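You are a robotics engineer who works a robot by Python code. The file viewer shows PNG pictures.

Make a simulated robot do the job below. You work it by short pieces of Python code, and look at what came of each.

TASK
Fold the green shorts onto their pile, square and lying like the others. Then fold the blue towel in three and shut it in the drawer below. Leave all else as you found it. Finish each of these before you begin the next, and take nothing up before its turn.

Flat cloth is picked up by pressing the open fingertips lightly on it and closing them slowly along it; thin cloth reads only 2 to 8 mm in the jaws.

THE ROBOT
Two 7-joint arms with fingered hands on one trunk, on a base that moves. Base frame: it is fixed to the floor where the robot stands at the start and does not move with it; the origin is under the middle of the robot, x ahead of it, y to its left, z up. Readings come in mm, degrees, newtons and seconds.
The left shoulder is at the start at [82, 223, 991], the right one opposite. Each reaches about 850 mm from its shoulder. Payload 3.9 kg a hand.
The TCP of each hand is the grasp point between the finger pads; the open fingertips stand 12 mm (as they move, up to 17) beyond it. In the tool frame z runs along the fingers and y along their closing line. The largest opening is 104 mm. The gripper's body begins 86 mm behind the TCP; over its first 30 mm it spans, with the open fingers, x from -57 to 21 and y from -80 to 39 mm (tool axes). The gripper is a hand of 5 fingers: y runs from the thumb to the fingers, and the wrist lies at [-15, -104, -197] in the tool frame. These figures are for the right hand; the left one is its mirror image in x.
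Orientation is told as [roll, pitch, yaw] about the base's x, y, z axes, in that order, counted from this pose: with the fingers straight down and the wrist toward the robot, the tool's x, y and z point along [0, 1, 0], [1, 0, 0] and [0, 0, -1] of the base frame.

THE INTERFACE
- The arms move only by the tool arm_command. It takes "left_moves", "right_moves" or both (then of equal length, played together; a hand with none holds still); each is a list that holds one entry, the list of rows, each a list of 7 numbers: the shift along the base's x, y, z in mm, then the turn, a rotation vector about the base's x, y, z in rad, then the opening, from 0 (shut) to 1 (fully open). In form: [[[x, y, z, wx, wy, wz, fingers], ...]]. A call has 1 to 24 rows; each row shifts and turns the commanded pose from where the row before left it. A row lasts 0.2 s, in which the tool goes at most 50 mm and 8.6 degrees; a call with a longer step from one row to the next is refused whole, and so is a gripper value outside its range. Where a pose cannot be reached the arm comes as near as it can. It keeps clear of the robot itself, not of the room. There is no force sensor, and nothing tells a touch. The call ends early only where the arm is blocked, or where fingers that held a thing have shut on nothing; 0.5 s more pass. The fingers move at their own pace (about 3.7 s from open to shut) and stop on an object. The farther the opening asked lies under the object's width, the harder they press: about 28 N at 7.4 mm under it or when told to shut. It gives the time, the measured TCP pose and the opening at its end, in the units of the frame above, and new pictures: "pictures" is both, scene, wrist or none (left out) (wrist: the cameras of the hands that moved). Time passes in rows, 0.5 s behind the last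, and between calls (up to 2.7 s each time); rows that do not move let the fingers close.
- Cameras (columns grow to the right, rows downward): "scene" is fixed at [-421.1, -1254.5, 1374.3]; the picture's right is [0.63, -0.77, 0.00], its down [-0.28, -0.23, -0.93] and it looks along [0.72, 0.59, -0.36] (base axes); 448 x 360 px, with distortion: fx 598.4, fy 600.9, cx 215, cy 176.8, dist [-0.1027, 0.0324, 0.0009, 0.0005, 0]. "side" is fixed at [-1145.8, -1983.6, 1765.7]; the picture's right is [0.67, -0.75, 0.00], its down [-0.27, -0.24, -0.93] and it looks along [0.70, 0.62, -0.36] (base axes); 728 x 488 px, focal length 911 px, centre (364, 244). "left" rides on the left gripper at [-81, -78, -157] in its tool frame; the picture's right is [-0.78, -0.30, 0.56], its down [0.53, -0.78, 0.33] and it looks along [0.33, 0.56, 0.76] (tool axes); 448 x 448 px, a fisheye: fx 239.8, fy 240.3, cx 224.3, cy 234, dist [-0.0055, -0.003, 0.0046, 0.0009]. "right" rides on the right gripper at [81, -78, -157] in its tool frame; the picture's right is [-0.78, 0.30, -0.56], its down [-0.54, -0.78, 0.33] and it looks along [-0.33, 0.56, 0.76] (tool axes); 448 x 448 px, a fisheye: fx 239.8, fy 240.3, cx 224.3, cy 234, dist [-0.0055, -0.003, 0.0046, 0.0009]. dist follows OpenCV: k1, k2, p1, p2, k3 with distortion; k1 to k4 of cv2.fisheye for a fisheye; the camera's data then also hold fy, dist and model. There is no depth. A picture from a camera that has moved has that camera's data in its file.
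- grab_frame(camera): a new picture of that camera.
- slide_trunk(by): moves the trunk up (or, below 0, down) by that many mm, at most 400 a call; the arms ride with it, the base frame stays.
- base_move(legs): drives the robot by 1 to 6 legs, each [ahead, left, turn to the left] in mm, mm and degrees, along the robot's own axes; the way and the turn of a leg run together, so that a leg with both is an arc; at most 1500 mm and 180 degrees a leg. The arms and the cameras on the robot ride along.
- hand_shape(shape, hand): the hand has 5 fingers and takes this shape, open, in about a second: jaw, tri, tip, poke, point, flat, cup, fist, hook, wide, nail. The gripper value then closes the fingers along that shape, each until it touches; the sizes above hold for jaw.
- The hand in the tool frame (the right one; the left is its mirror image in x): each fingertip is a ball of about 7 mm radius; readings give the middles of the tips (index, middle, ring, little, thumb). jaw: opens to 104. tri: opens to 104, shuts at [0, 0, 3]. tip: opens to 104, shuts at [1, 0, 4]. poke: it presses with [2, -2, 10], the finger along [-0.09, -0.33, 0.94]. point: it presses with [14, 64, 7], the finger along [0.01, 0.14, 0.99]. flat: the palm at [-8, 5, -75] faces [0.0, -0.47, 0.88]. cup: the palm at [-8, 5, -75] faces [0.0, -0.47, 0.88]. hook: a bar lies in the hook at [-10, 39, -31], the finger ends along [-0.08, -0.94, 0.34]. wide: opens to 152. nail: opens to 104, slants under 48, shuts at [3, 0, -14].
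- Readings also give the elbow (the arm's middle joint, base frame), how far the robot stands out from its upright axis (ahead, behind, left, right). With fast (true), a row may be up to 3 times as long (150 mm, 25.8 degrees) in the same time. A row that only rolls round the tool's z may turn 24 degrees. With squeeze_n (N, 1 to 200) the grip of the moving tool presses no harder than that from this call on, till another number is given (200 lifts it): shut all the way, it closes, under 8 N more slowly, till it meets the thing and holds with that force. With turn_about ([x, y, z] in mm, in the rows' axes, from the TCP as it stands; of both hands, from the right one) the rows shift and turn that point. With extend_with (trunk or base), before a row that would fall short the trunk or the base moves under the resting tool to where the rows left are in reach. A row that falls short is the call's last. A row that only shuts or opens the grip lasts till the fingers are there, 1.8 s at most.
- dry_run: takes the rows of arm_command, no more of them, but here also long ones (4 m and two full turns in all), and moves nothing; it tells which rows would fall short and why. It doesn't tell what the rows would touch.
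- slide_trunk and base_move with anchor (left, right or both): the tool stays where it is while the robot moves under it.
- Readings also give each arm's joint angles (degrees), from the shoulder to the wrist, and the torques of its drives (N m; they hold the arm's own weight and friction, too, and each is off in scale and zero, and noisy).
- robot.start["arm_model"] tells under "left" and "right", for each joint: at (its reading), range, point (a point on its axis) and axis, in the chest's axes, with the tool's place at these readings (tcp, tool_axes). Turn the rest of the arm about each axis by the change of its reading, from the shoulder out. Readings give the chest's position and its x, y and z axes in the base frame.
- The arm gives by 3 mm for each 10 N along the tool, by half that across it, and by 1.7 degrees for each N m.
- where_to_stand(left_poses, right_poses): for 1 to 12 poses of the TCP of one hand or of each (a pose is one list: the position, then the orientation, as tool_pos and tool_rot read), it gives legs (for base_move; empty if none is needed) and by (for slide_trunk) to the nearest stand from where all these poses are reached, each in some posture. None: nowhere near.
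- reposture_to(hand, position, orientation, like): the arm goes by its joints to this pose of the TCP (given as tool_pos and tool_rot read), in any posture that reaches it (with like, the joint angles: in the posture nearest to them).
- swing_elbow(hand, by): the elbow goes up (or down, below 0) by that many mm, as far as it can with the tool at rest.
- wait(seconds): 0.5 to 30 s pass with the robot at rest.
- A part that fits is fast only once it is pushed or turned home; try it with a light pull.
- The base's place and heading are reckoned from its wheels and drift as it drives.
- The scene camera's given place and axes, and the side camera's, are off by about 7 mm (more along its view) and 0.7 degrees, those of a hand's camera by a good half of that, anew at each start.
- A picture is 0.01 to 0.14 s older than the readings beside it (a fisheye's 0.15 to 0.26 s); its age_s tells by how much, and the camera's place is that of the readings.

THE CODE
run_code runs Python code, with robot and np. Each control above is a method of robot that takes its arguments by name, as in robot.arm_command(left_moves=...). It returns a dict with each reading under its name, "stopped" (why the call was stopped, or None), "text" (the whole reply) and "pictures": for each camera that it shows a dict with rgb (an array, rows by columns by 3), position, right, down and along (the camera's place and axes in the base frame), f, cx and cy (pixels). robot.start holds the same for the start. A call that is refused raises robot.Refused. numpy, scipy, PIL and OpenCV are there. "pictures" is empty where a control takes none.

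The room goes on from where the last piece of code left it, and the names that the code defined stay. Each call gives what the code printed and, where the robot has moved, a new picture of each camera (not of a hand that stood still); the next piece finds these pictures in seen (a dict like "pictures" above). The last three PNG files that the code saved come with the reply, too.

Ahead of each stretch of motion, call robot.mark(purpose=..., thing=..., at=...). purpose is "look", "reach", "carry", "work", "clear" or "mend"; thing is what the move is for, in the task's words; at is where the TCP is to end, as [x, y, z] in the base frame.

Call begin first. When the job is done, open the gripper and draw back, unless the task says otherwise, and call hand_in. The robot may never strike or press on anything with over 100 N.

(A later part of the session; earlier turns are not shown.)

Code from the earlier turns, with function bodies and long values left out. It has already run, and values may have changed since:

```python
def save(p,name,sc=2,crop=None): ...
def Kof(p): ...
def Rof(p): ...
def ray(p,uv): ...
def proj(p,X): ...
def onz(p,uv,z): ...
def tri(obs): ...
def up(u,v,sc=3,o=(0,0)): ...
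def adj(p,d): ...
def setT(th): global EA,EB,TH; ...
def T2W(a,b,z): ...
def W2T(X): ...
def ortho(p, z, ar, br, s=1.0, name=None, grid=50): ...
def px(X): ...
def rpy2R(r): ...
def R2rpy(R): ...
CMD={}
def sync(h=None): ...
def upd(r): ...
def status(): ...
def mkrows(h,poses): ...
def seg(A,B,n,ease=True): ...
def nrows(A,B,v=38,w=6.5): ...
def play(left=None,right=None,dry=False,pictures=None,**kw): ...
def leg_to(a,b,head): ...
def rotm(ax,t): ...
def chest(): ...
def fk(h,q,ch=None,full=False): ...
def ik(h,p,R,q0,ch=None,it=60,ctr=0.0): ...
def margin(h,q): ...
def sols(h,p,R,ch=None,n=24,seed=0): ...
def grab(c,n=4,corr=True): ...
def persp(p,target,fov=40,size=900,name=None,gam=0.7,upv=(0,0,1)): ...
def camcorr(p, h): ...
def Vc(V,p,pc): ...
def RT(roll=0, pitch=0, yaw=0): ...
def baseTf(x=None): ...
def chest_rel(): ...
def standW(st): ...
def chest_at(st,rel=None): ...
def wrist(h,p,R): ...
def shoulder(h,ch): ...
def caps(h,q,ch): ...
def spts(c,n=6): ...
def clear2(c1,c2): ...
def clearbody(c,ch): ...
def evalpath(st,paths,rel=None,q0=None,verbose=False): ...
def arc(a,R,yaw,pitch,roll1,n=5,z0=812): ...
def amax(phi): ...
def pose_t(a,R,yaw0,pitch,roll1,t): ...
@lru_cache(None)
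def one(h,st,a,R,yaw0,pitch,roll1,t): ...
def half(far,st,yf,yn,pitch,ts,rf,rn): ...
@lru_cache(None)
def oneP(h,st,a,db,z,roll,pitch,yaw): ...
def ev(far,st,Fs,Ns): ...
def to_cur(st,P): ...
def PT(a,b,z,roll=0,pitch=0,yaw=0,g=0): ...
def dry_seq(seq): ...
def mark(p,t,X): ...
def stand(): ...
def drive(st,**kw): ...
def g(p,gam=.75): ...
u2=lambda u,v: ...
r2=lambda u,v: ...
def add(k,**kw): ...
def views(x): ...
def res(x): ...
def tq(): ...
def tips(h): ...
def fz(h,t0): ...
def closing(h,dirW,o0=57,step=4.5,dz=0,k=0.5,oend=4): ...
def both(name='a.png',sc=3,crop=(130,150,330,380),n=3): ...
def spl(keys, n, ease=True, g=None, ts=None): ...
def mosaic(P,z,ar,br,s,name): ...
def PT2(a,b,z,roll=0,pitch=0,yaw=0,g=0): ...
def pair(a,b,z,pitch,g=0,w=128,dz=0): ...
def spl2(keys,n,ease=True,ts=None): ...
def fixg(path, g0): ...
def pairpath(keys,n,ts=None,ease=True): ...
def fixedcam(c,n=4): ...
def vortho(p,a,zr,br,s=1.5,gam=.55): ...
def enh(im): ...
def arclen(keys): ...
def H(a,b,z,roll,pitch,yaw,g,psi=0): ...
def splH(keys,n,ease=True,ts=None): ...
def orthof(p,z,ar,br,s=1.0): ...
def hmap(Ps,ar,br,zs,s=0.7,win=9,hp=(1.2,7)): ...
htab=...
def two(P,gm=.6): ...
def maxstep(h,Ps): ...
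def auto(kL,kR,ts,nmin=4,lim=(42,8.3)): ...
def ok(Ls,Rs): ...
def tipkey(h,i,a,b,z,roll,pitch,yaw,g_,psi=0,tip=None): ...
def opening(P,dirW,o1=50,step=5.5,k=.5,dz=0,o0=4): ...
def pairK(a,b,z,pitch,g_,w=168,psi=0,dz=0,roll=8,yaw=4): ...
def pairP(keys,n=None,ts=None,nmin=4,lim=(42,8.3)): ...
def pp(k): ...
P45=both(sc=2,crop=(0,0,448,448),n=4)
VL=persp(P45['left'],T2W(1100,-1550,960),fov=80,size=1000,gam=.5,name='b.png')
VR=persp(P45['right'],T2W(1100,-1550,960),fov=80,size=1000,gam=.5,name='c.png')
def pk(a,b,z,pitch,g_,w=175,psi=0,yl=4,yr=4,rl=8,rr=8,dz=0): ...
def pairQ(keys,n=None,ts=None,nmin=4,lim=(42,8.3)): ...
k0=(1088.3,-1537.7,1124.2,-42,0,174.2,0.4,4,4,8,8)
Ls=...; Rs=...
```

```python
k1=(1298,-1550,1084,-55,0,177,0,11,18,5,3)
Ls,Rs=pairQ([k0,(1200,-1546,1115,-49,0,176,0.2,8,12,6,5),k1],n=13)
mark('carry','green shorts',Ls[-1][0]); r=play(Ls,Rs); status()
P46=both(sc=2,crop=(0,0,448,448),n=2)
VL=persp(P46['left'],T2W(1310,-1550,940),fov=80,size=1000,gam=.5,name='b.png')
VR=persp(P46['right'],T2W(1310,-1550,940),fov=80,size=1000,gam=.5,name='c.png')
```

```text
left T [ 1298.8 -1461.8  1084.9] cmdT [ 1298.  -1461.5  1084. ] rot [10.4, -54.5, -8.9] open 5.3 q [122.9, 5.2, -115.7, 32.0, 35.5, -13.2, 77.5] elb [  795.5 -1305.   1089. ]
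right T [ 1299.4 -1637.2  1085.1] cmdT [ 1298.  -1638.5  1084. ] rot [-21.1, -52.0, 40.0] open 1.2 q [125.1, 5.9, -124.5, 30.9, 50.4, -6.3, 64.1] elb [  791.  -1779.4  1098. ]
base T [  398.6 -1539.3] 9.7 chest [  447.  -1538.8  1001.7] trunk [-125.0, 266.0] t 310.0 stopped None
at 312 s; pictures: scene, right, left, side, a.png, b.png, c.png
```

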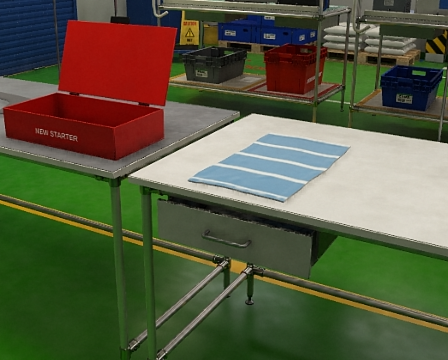

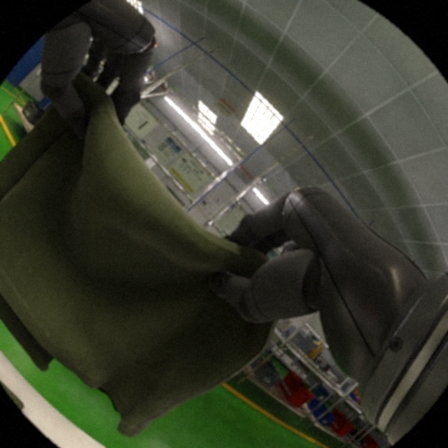

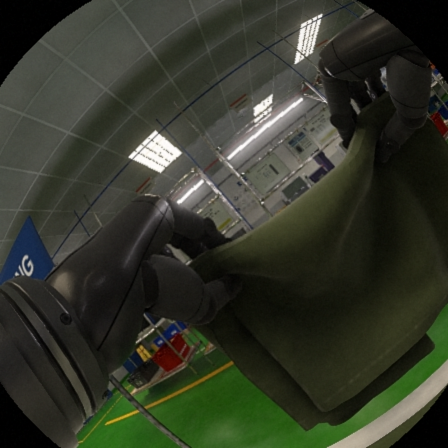

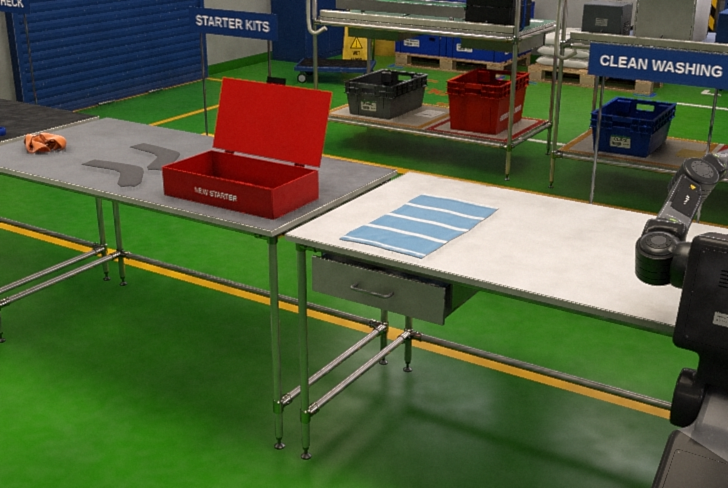

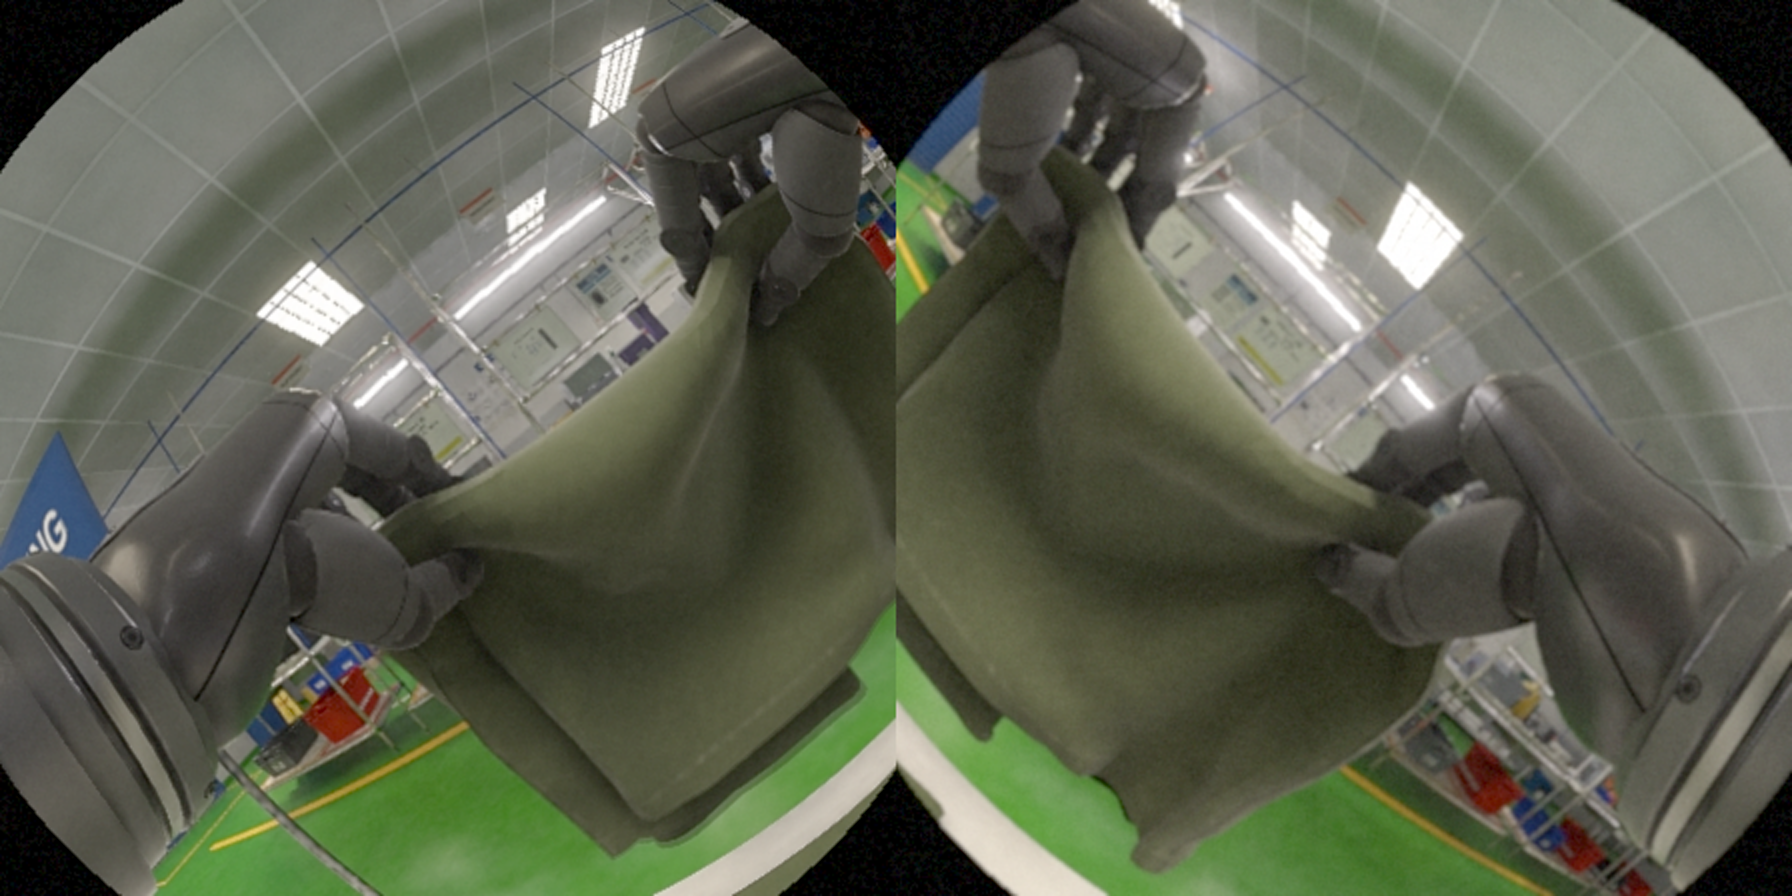

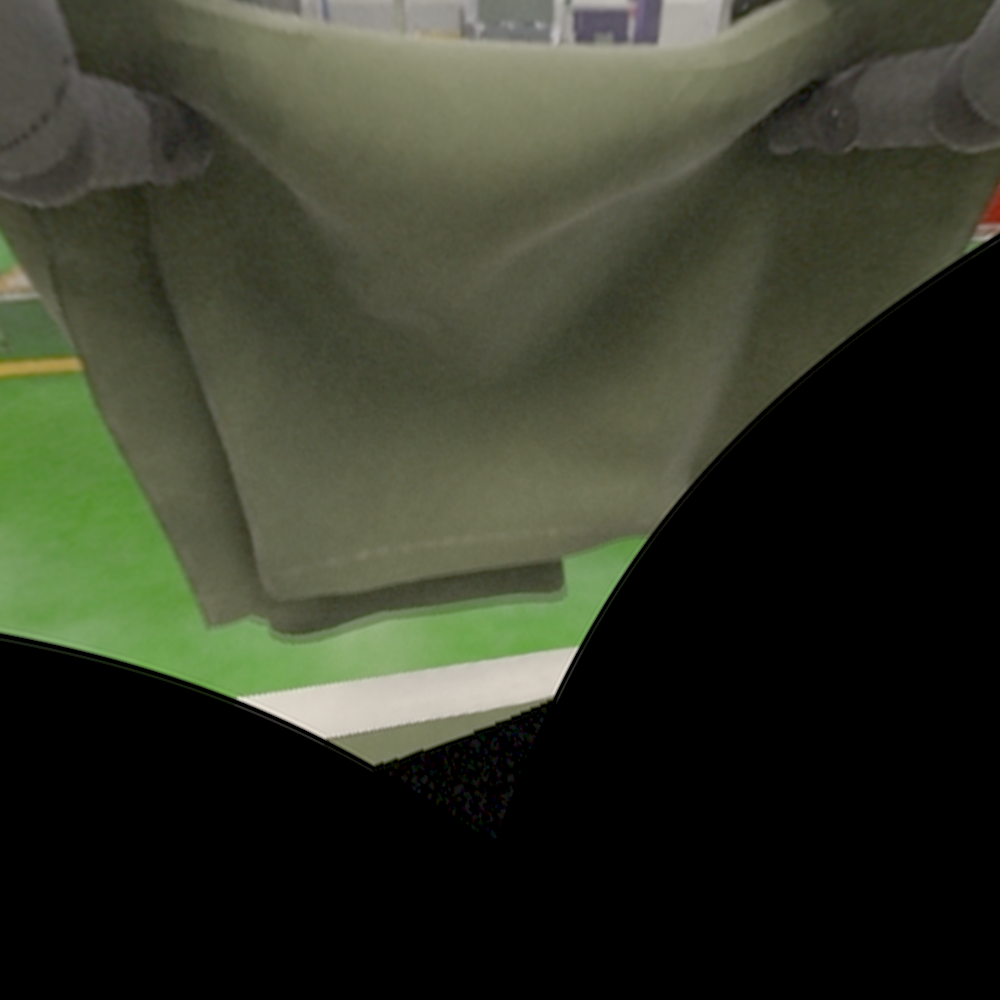

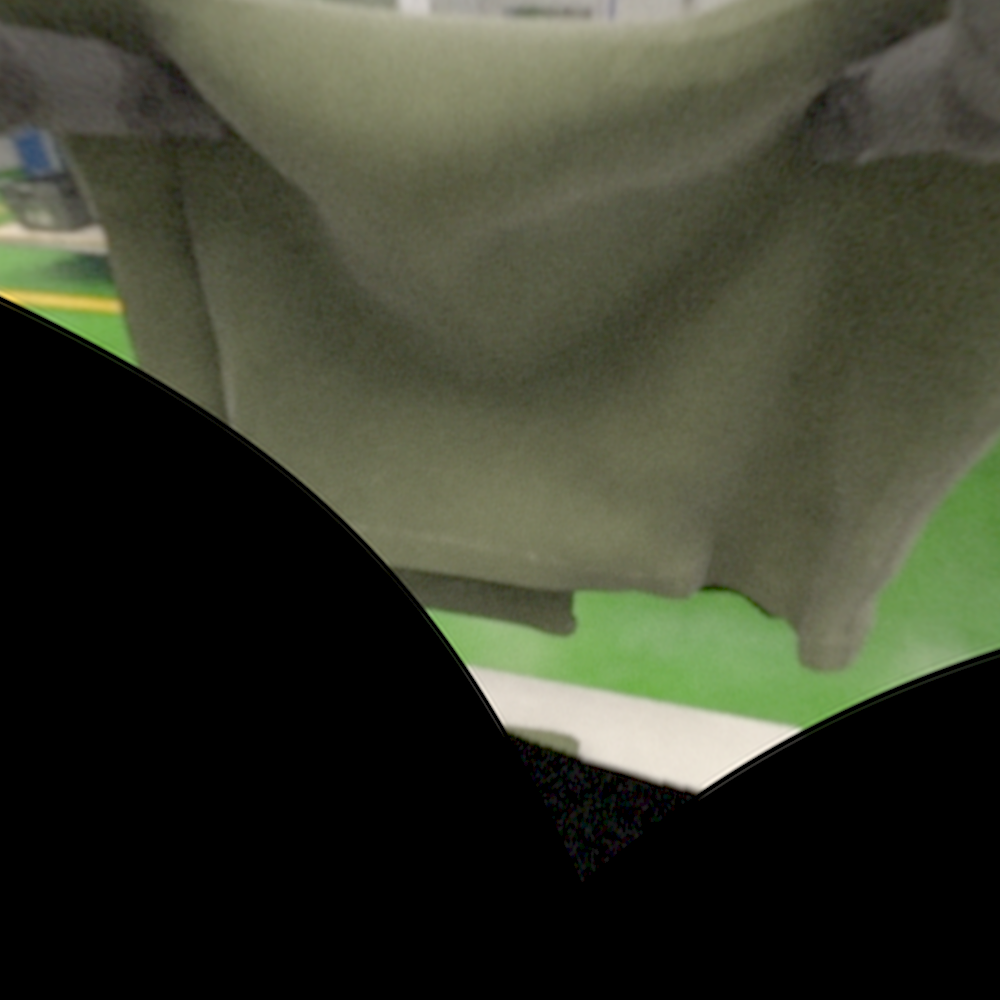

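```python
for nm,l,r_ in [('waist R',(566,600),(575,633))]:
    X,e=tri([(VL,l),(VR,r_)]); print(nm,W2T(X),e)
print('pile waist R',W2T(onz(VR,(580,740),828)),'waist L',W2T(onz(VL,(272,636),848)),'lower inner',W2T(onz(VL,(207,627),910)),'outer',W2T(onz(VR,(830,668),910)))
keys=[k1,(1294,-1550,1052,-55,0,177,0,11,18,5,3),(1256,-1550,1003,-53,0,177,0,11,18,5,3),(1190,-1550,962,-52,0,177,0,11,18,5,3),(1135,-1550,925,-50,0,177,0,10,17,5,3)]
Ls,Rs=pairQ(keys,n=15)
if ok(Ls,Rs):
    mark('carry','green shorts',Ls[-1][0]); r=play(Ls,Rs); status()
    P47=both(sc=2,crop=(0,0,448,448),n=3)
    VL=persp(P47['left'],T2W(1180,-1550,860),fov=85,size=1000,gam=.5,name='b.png')
    VR=persp(P47['right'],T2W(1180,-1600,860),fov=85,size=1000,gam=.5,name='c.png')
```

```text
waist R [ 1315.9 -1587.3   859.3] [array([0.4, 2.4]), array([ 0.3, -2.6])]
pile waist R [[ 1276.4 -1596.8   828. ]] waist L [[ 1330.4 -1430.5   848. ]] lower inner [[ 1286.5 -1424.2   910. ]] outer [[ 1275.6 -1682.3   910. ]]
left T [ 1134.  -1462.    925.7] cmdT [ 1135.  -1461.5   925. ] rot [7.1, -50.1, -6.0] open 5.3 q [112.5, 32.9, -104.3, 97.2, 0.6, -52.9, 96.8] elb [  765.2 -1154.4  1028. ]
right T [ 1134.1 -1637.9   925.8] cmdT [ 1135.  -1638.5   925. ] rot [-16.3, -48.3, 35.5] open 1.2 q [107.4, 37.2, -96.5, 97.8, 1.7, -47.6, 82.9] elb [  752.8 -1944.3  1005. ]
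base T [  398.6 -1539.3] 9.7 chest [  445.9 -1538.9  1001.9] trunk [-125.0, 266.0] t 315.8 stopped None
at 316 s; pictures: scene, right, left, side, a.png, b.png, c.png
```

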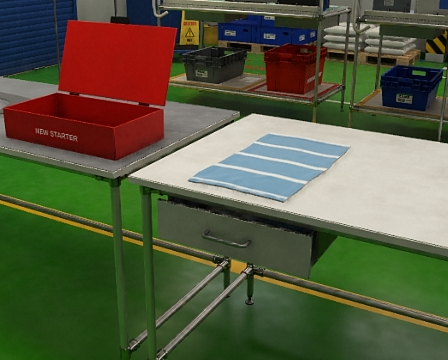

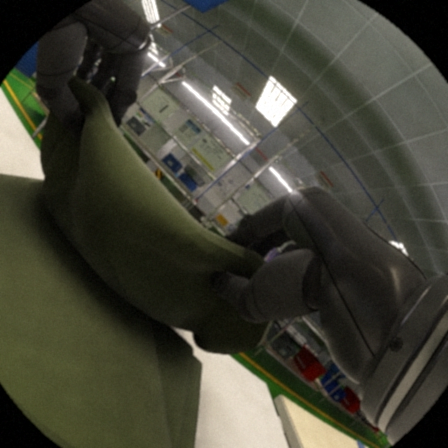

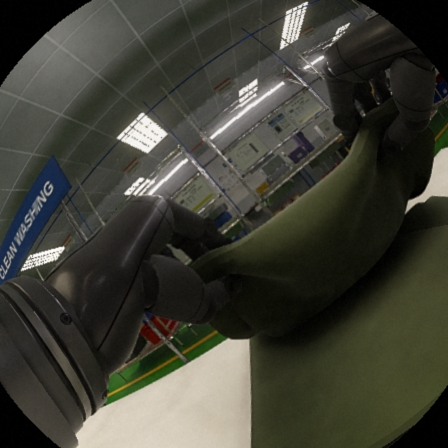

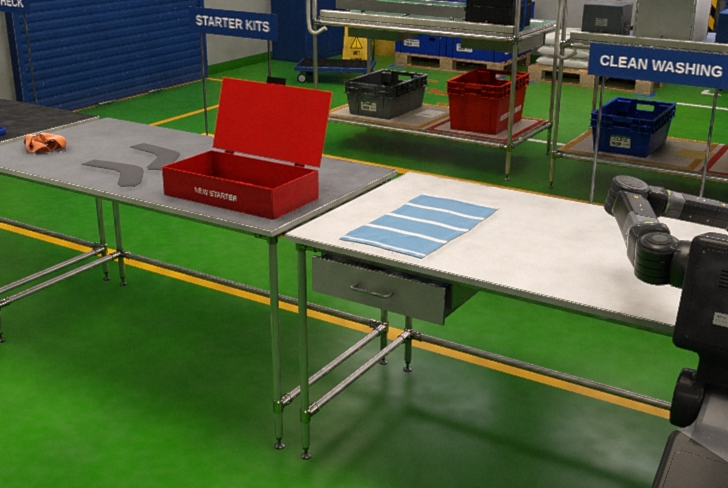

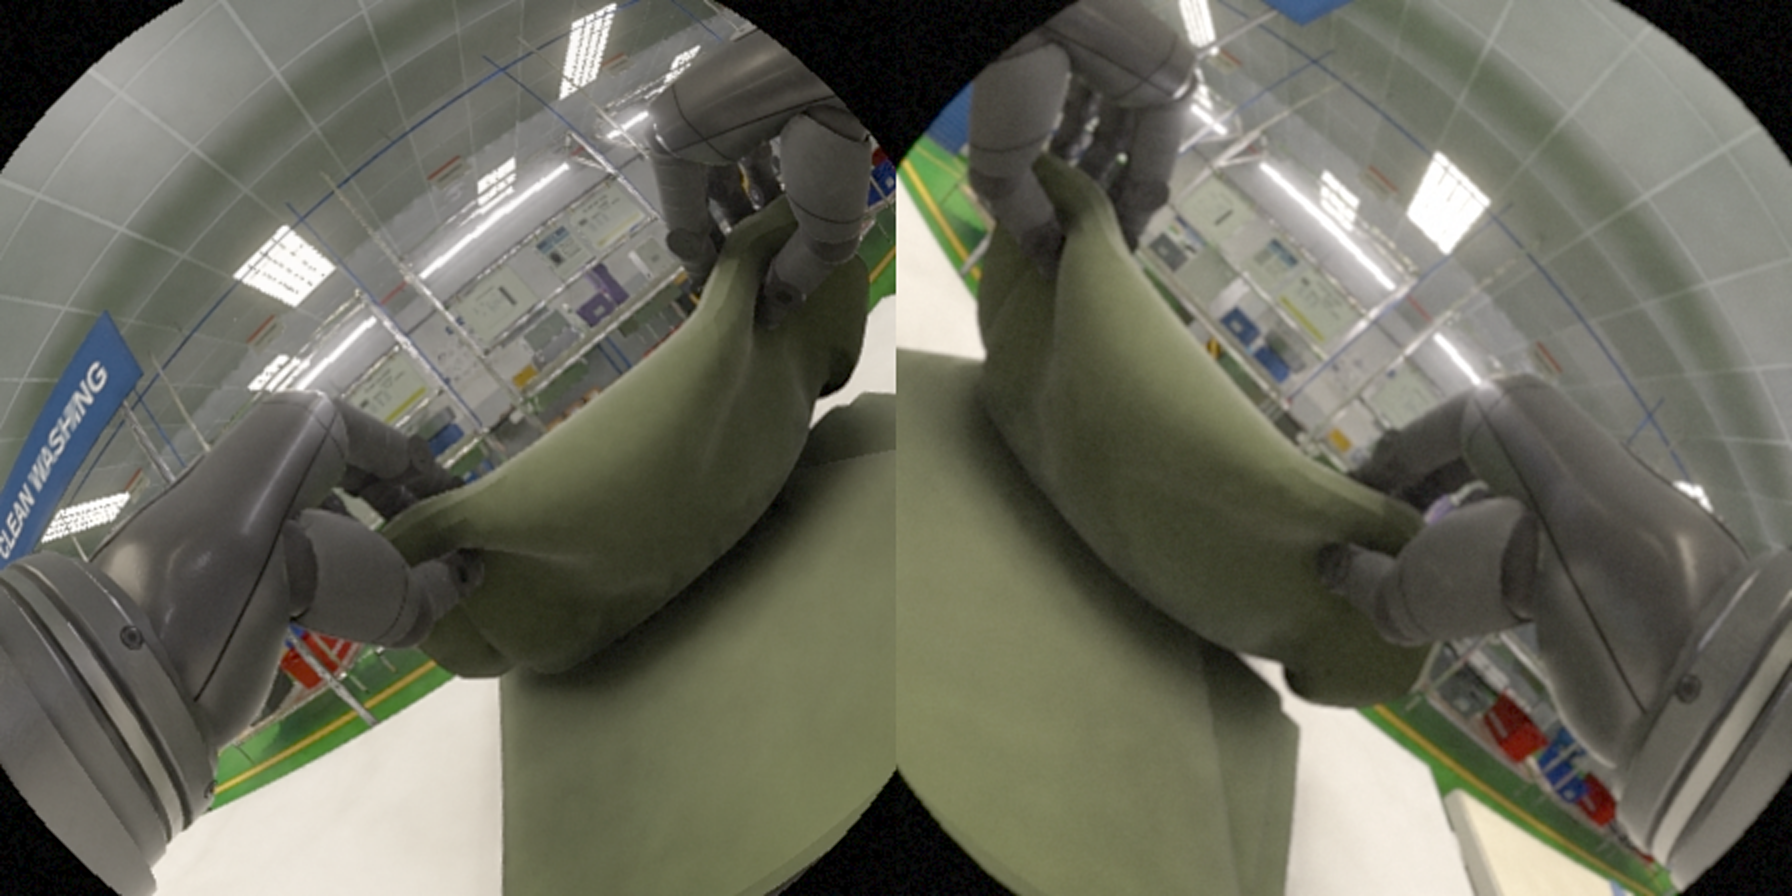

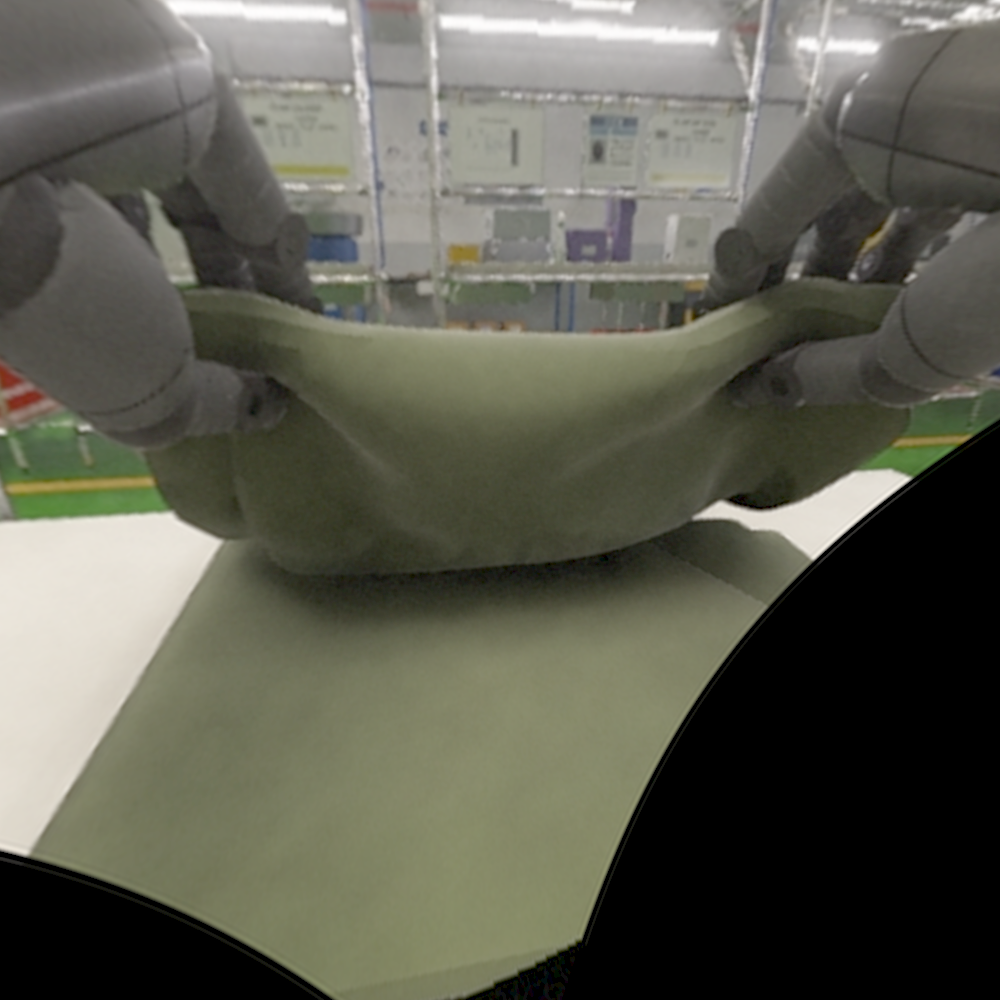

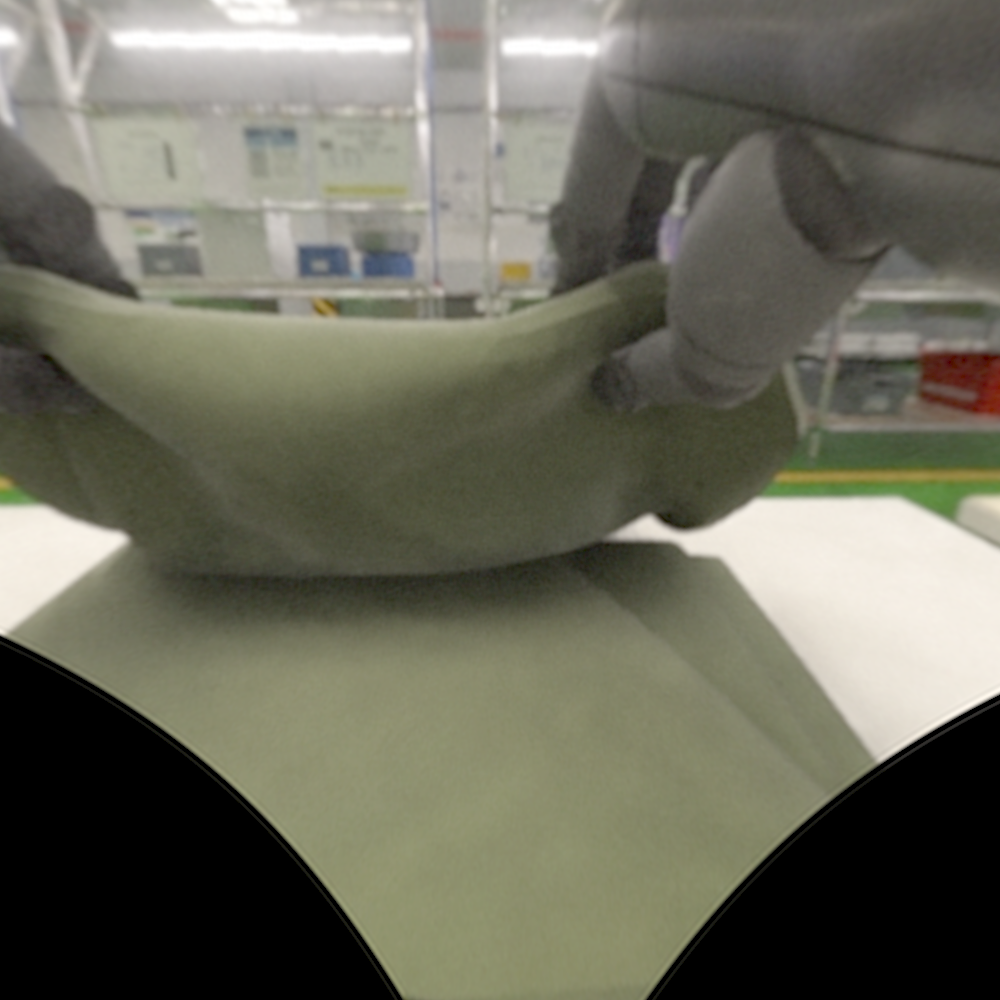

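```python
keys=[(1135,-1550,925,-50,0,177,0,10,17,5,3),(1088,-1551,888,-49,0,176,0.3,8,13,6,5),(1047,-1552,856,-47,0,175,0.6,5,8,7,7)]
Ls,Rs=pairQ(keys,n=9)
if ok(Ls,Rs):
    mark('carry','green shorts',Ls[-1][0]); r=play(Ls,Rs); status(); print(tips('left'),tips('right'))
    P48=both(sc=2,crop=(0,0,448,448),n=3)
    VL=persp(P48['left'],T2W(1080,-1520,850),fov=85,size=1000,gam=.5,name='b.png')
    VR=persp(P48['right'],T2W(1080,-1600,850),fov=85,size=1000,gam=.5,name='c.png')
```

```text
left T [ 1045.4 -1464.5   856.7] cmdT [ 1046.1 -1464.5   856. ] rot [-1.4, -47.5, 3.3] open 5.3 q [104.7, 36.8, -105.4, 115.0, -5.6, -70.5, 103.8] elb [  755.3 -1135.4   989. ]
right T [ 1047.7 -1639.1   856.6] cmdT [ 1047.9 -1639.5   856. ] rot [-1.5, -47.5, 22.2] open 1.2 q [96.8, 43.7, -95.9, 115.7, -7.8, -61.4, 94.6] elb [  728.2 -1974.4   958. ]
base T [  398.7 -1539.3] 9.7 chest [  445.2 -1538.9  1002.3] trunk [-125.0, 266.0] t 318.4 stopped None
[[ 1055.4 -1477.2   862.1]
 [ 1057.6 -1455.7   863.2]
 [ 1051.  -1436.9   860.6]
 [ 1046.7 -1420.6   869.2]
 [ 1042.3 -1468.    852.8]] [[ 1059.9 -1627.2   861.9]
 [ 1060.3 -1647.2   861.5]
 [ 1056.6 -1665.8   859.4]
 [ 1050.6 -1681.5   868.6]
 [ 1045.3 -1635.    852.4]]
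at 318 s; pictures: scene, right, left, side, a.png, b.png, c.png
```

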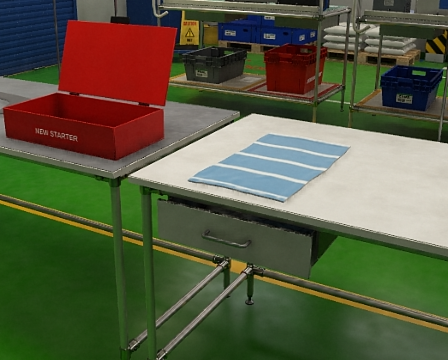

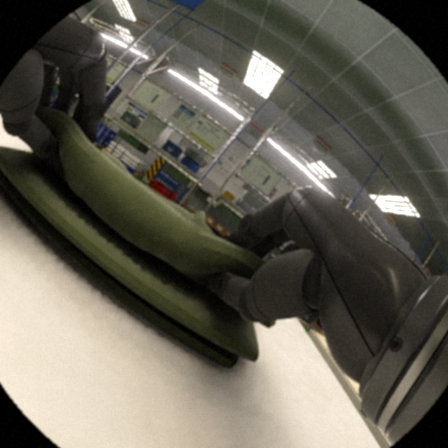

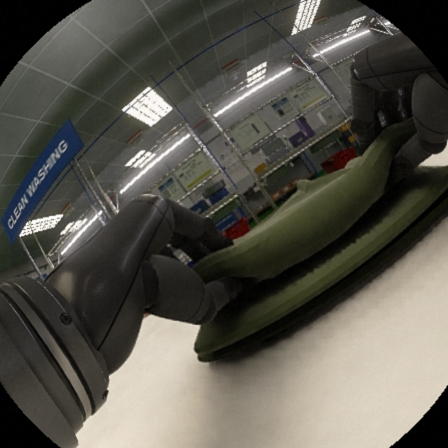

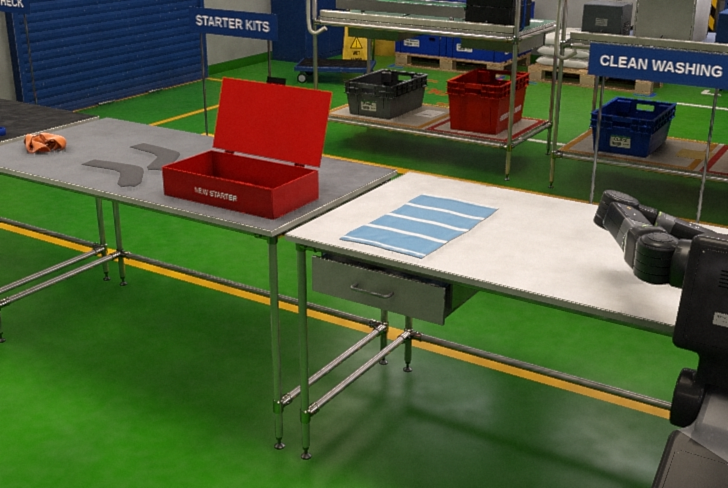

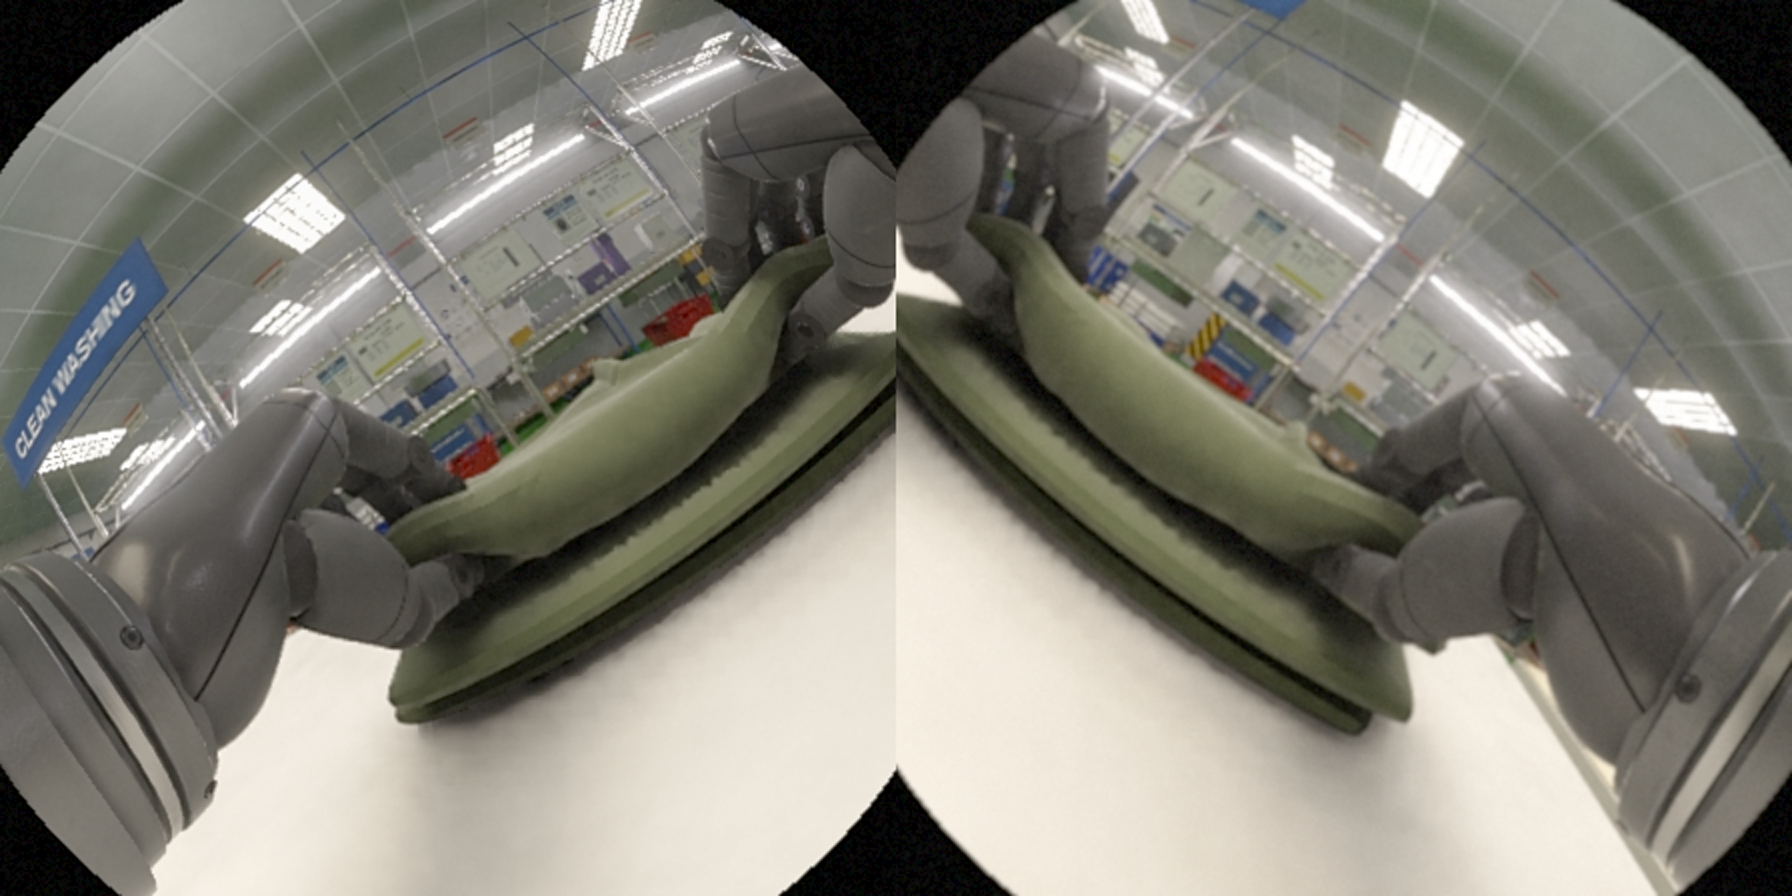

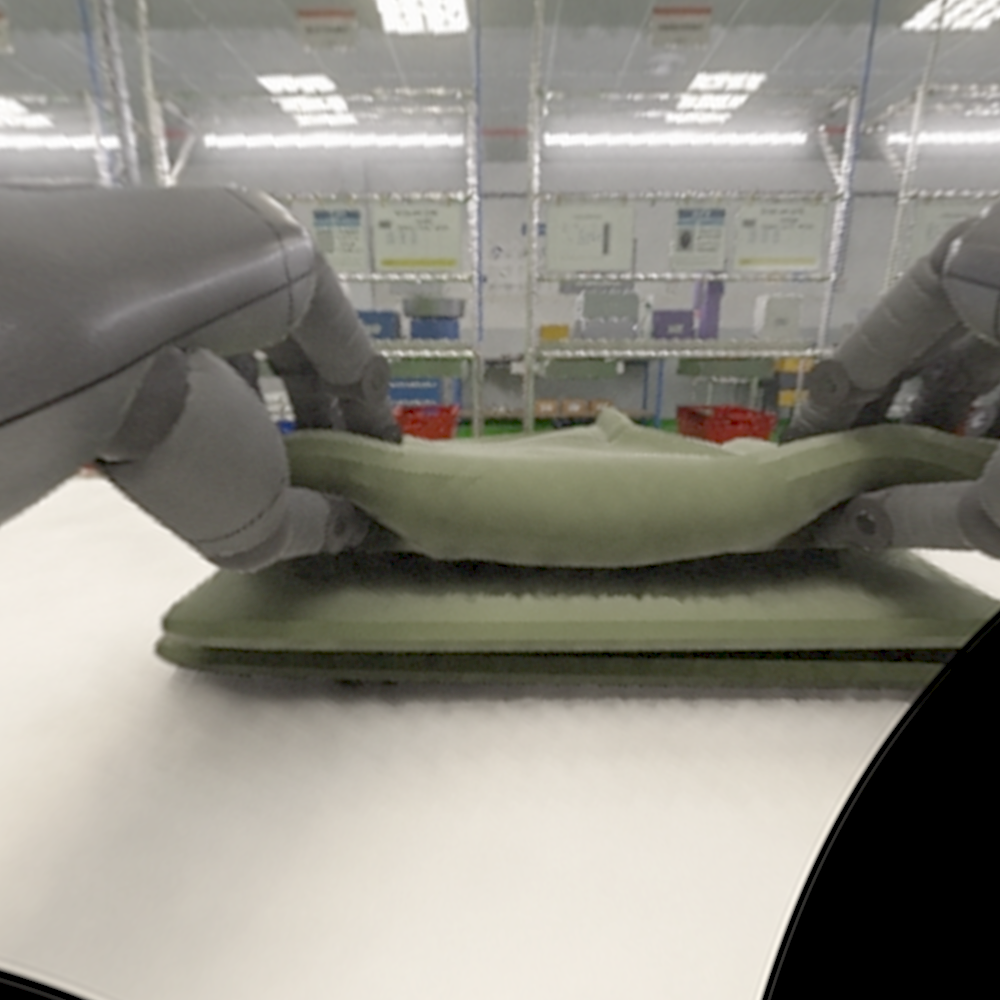

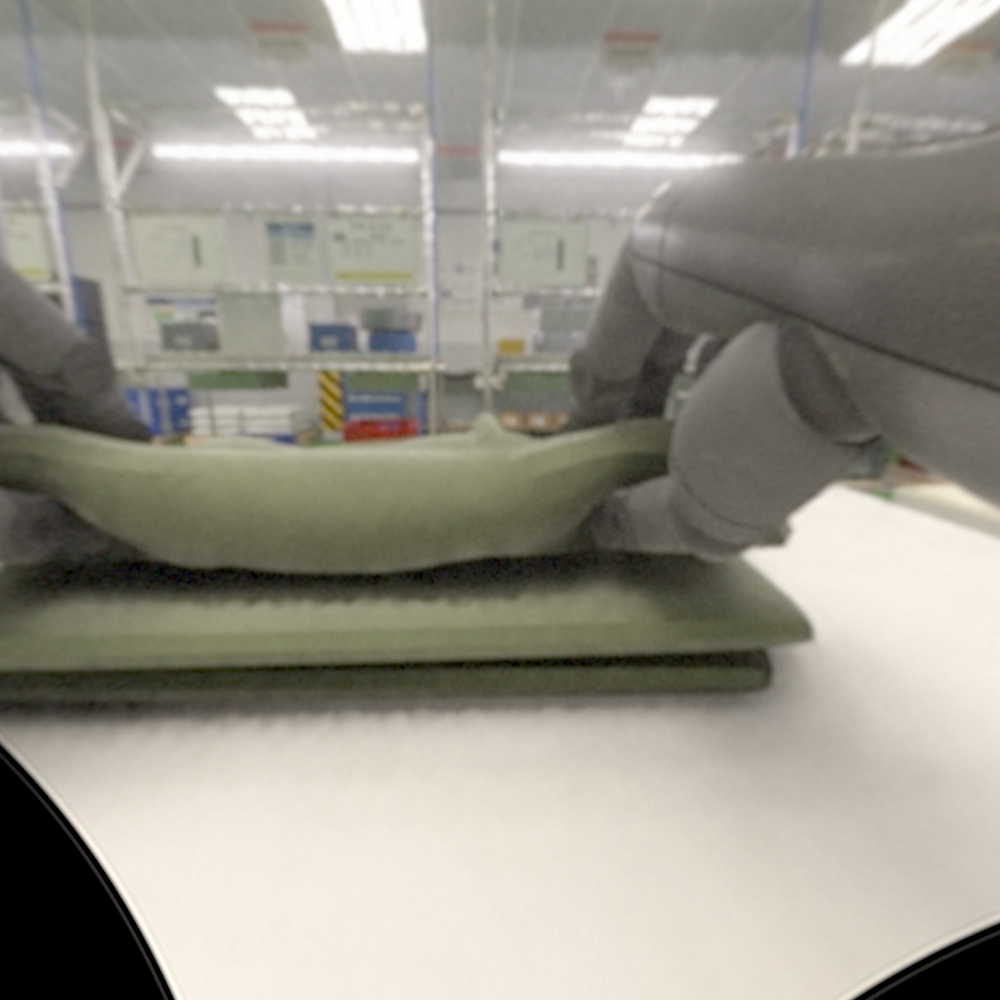

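```python
PL,PR=CMD['left'],CMD['right']
oL=opening(PL,PL[1][:,1],o1=56,step=5.6,o0=6); oR=opening(PR,PR[1][:,1],o1=56,step=5.6,o0=6)
qL,qR=W2T(oL[-1][0]),W2T(oR[-1][0]); print(qL,qR)
c=(qL+qR)/2; w=qL[1]-qR[1]; g56=56/103.7
keys=[(c[0],c[1],c[2],-47,g56,w,0.6,5,8,7,7),(c[0]-45,c[1],c[2]+1,-46,g56,w+4,0.6,5,8,7,7),(c[0]-92,c[1],c[2]+22,-42,g56,w+14,0.3,5,7,7,7),(965,-1552,960,-26,g56,215,0,3,4,4,4),(985,-1552,1020,-10,g56,235,0,0,0,0,0)]
c0=dict(CMD); CMD['left']=oL[-1]; CMD['right']=oR[-1]; Ls,Rs=pairQ(keys,nmin=14,ts=[0,.2,.42,.74,1]); CMD.update(c0)
if ok(oL+Ls,oR+Rs):
    mark('clear','green shorts',Ls[-1][0]); r=play(oL+Ls,oR+Rs); status()
    P49=both(sc=2,crop=(0,0,448,448),n=5)
    mosaic(P49,842,(960,1350),(-1760,-1360),1.8,'c.png')
```

```text
[ 1062.9 -1466.5   874.4] [ 1064.5 -1635.9   874.4]
left T [  984.6 -1433.9  1020.7] cmdT [  985.  -1434.5  1020. ] rot [0.0, -10.0, 10.0] open 54.1 q [133.1, 34.5, -89.3, 101.7, 73.1, -83.7, 68.2] elb [  727.7 -1147.8  1130. ]
right T [  985.  -1669.4  1020. ] cmdT [  985.  -1669.5  1020. ] rot [0.0, -10.0, 9.9] open 56.1 q [126.7, 37.7, -81.1, 102.8, 69.6, -87.9, 63.9] elb [  729.  -1947.2  1101. ]
base T [  398.6 -1539.3] 9.7 chest [  444.5 -1538.8  1003.4] trunk [-125.0, 266.0] t 323.5 stopped None
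at 324 s; pictures: scene, right, left, side, a.png, c.png
```

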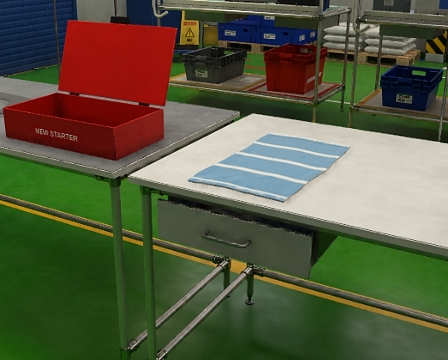

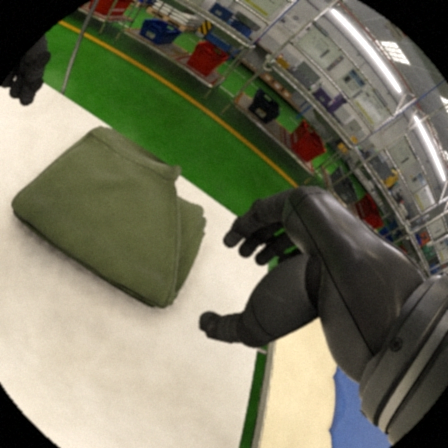

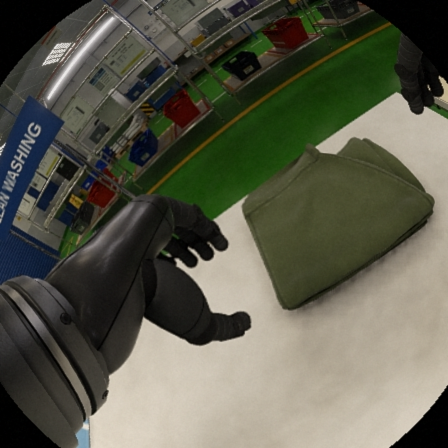

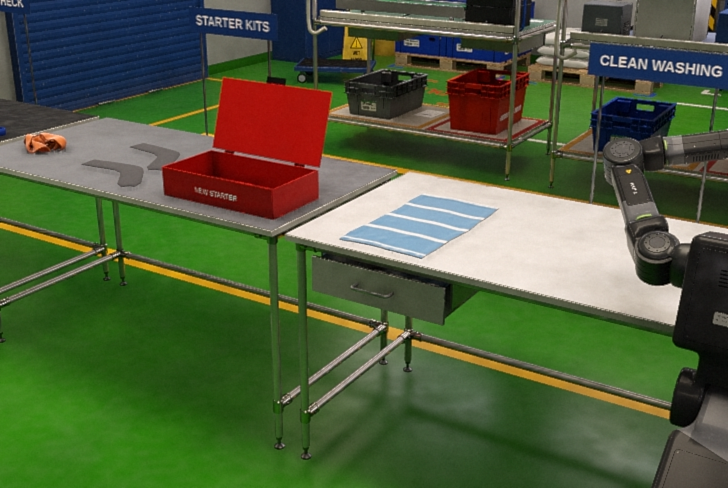

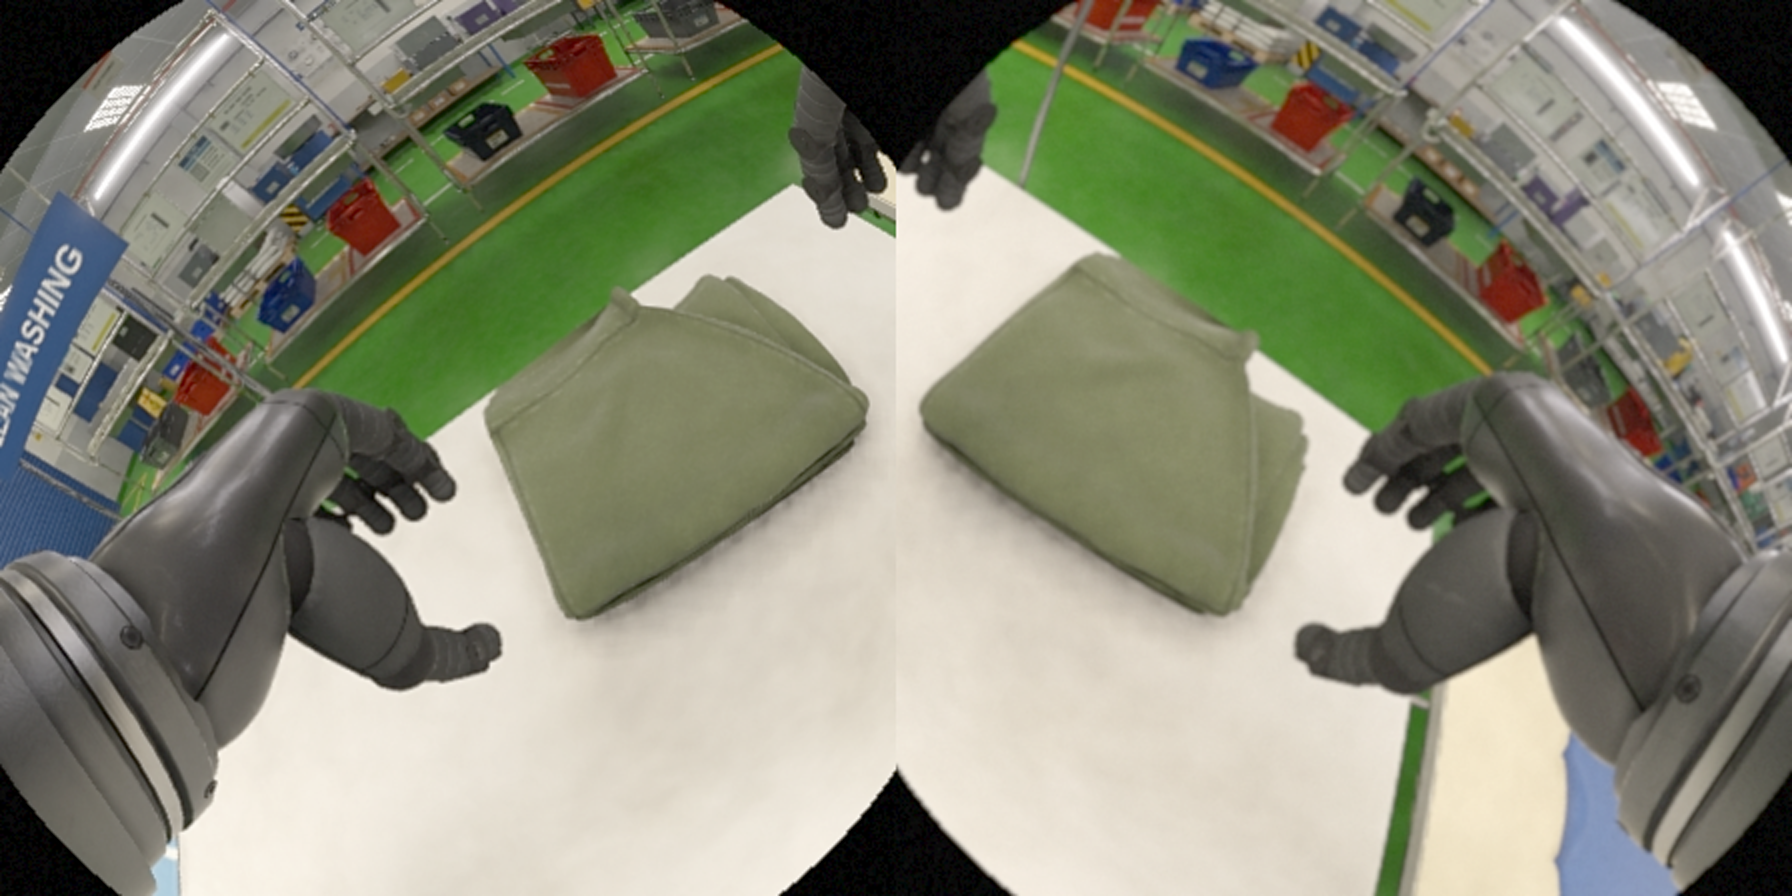

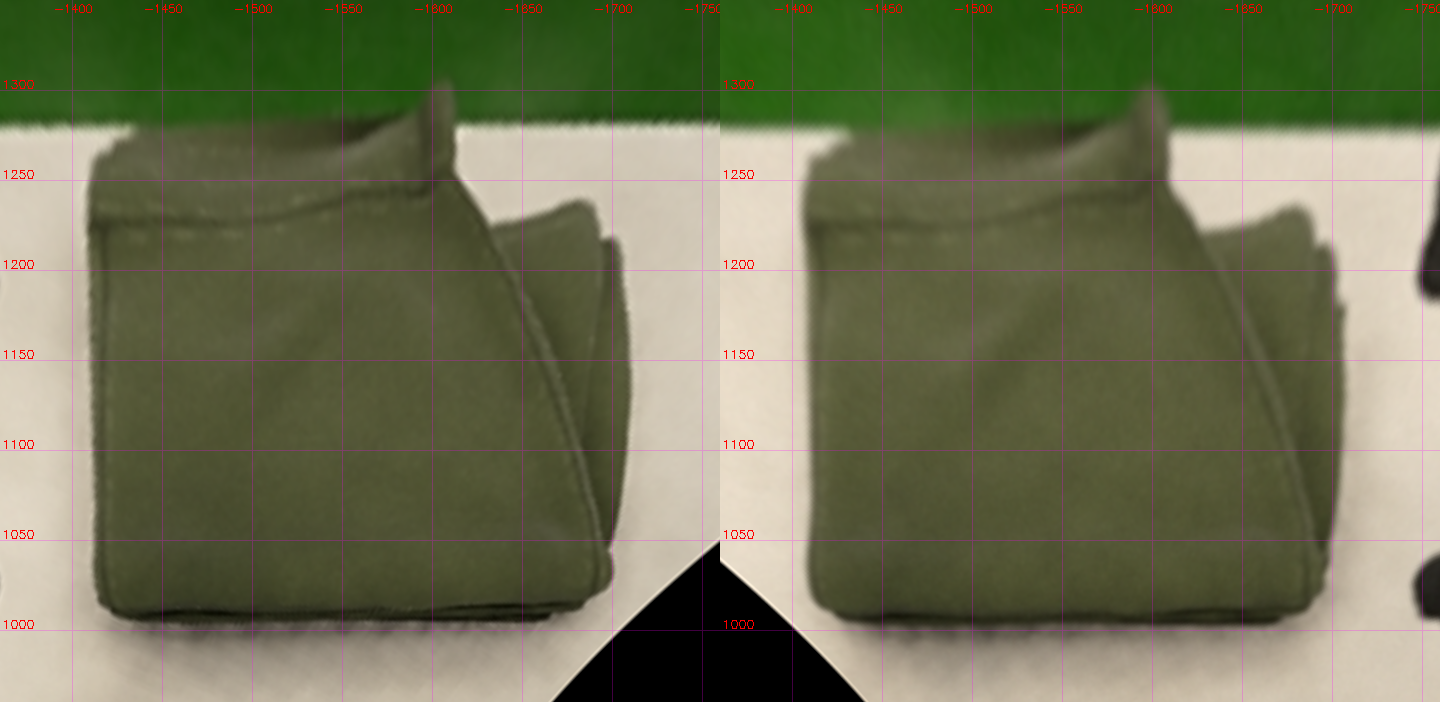

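```python
P49=both(sc=2,crop=(0,0,448,448),n=12)
VL=persp(P49['left'],T2W(1150,-1555,840),fov=50,size=1100,gam=.55,name='b.png')
VR=persp(P49['right'],T2W(1150,-1555,840),fov=50,size=1100,gam=.55,name='c.png')
htab([P49['left'],P49['right']],(990,1300),(-1730,-1390),list(range(1270,1010,-20)),list(range(-1420,-1710,-20)),zs=np.arange(816,900,2.))
```

```text
420 440 460 480 500 520 540 560 580 600 620 640 660 680 700
 1270  48  34  36  24  24  26  28  38  44  66  52  36  32  32  32
 1250  46  44  46  42  38  38  40  48  54  52  52  52  46  46  44
 1230  50  52  56  56  54  54  52  58  62  60  62  62  62  62  56
 1210  48  50  64  72  76  42  34  34  38  68  72  78  78  78  60
 1190  46  46  52  52  44  50  48  50  52  54  60  96  56  56  56
 1170  46  46  52  44  48  50  48  64  64  56  60  60  60  58  56
 1150  46  46  50  52  52  50  44  88  82  58  52  60  60  56  56
 1130  46  50  58  58  52  46  46  48  96  56  56  60  60  56  56
 1110  46  46  74  58  52  50  54  56  56  56  58  60  60  56  56
 1090  46  48  50  56  56  56  60  58  52  54  52  56  58  56  52
 1070  48  48  54  14  14  68  68  60  54  44  50  56  60  58  50
 1050  50  52  60  14  14  14  86  62  56  36  14  24  60  56  48
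 1030  54  56  14  14  40  44  16  14  60  50  42  14  58  48  48
at 324 s; pictures: a.png, b.png, c.png
```

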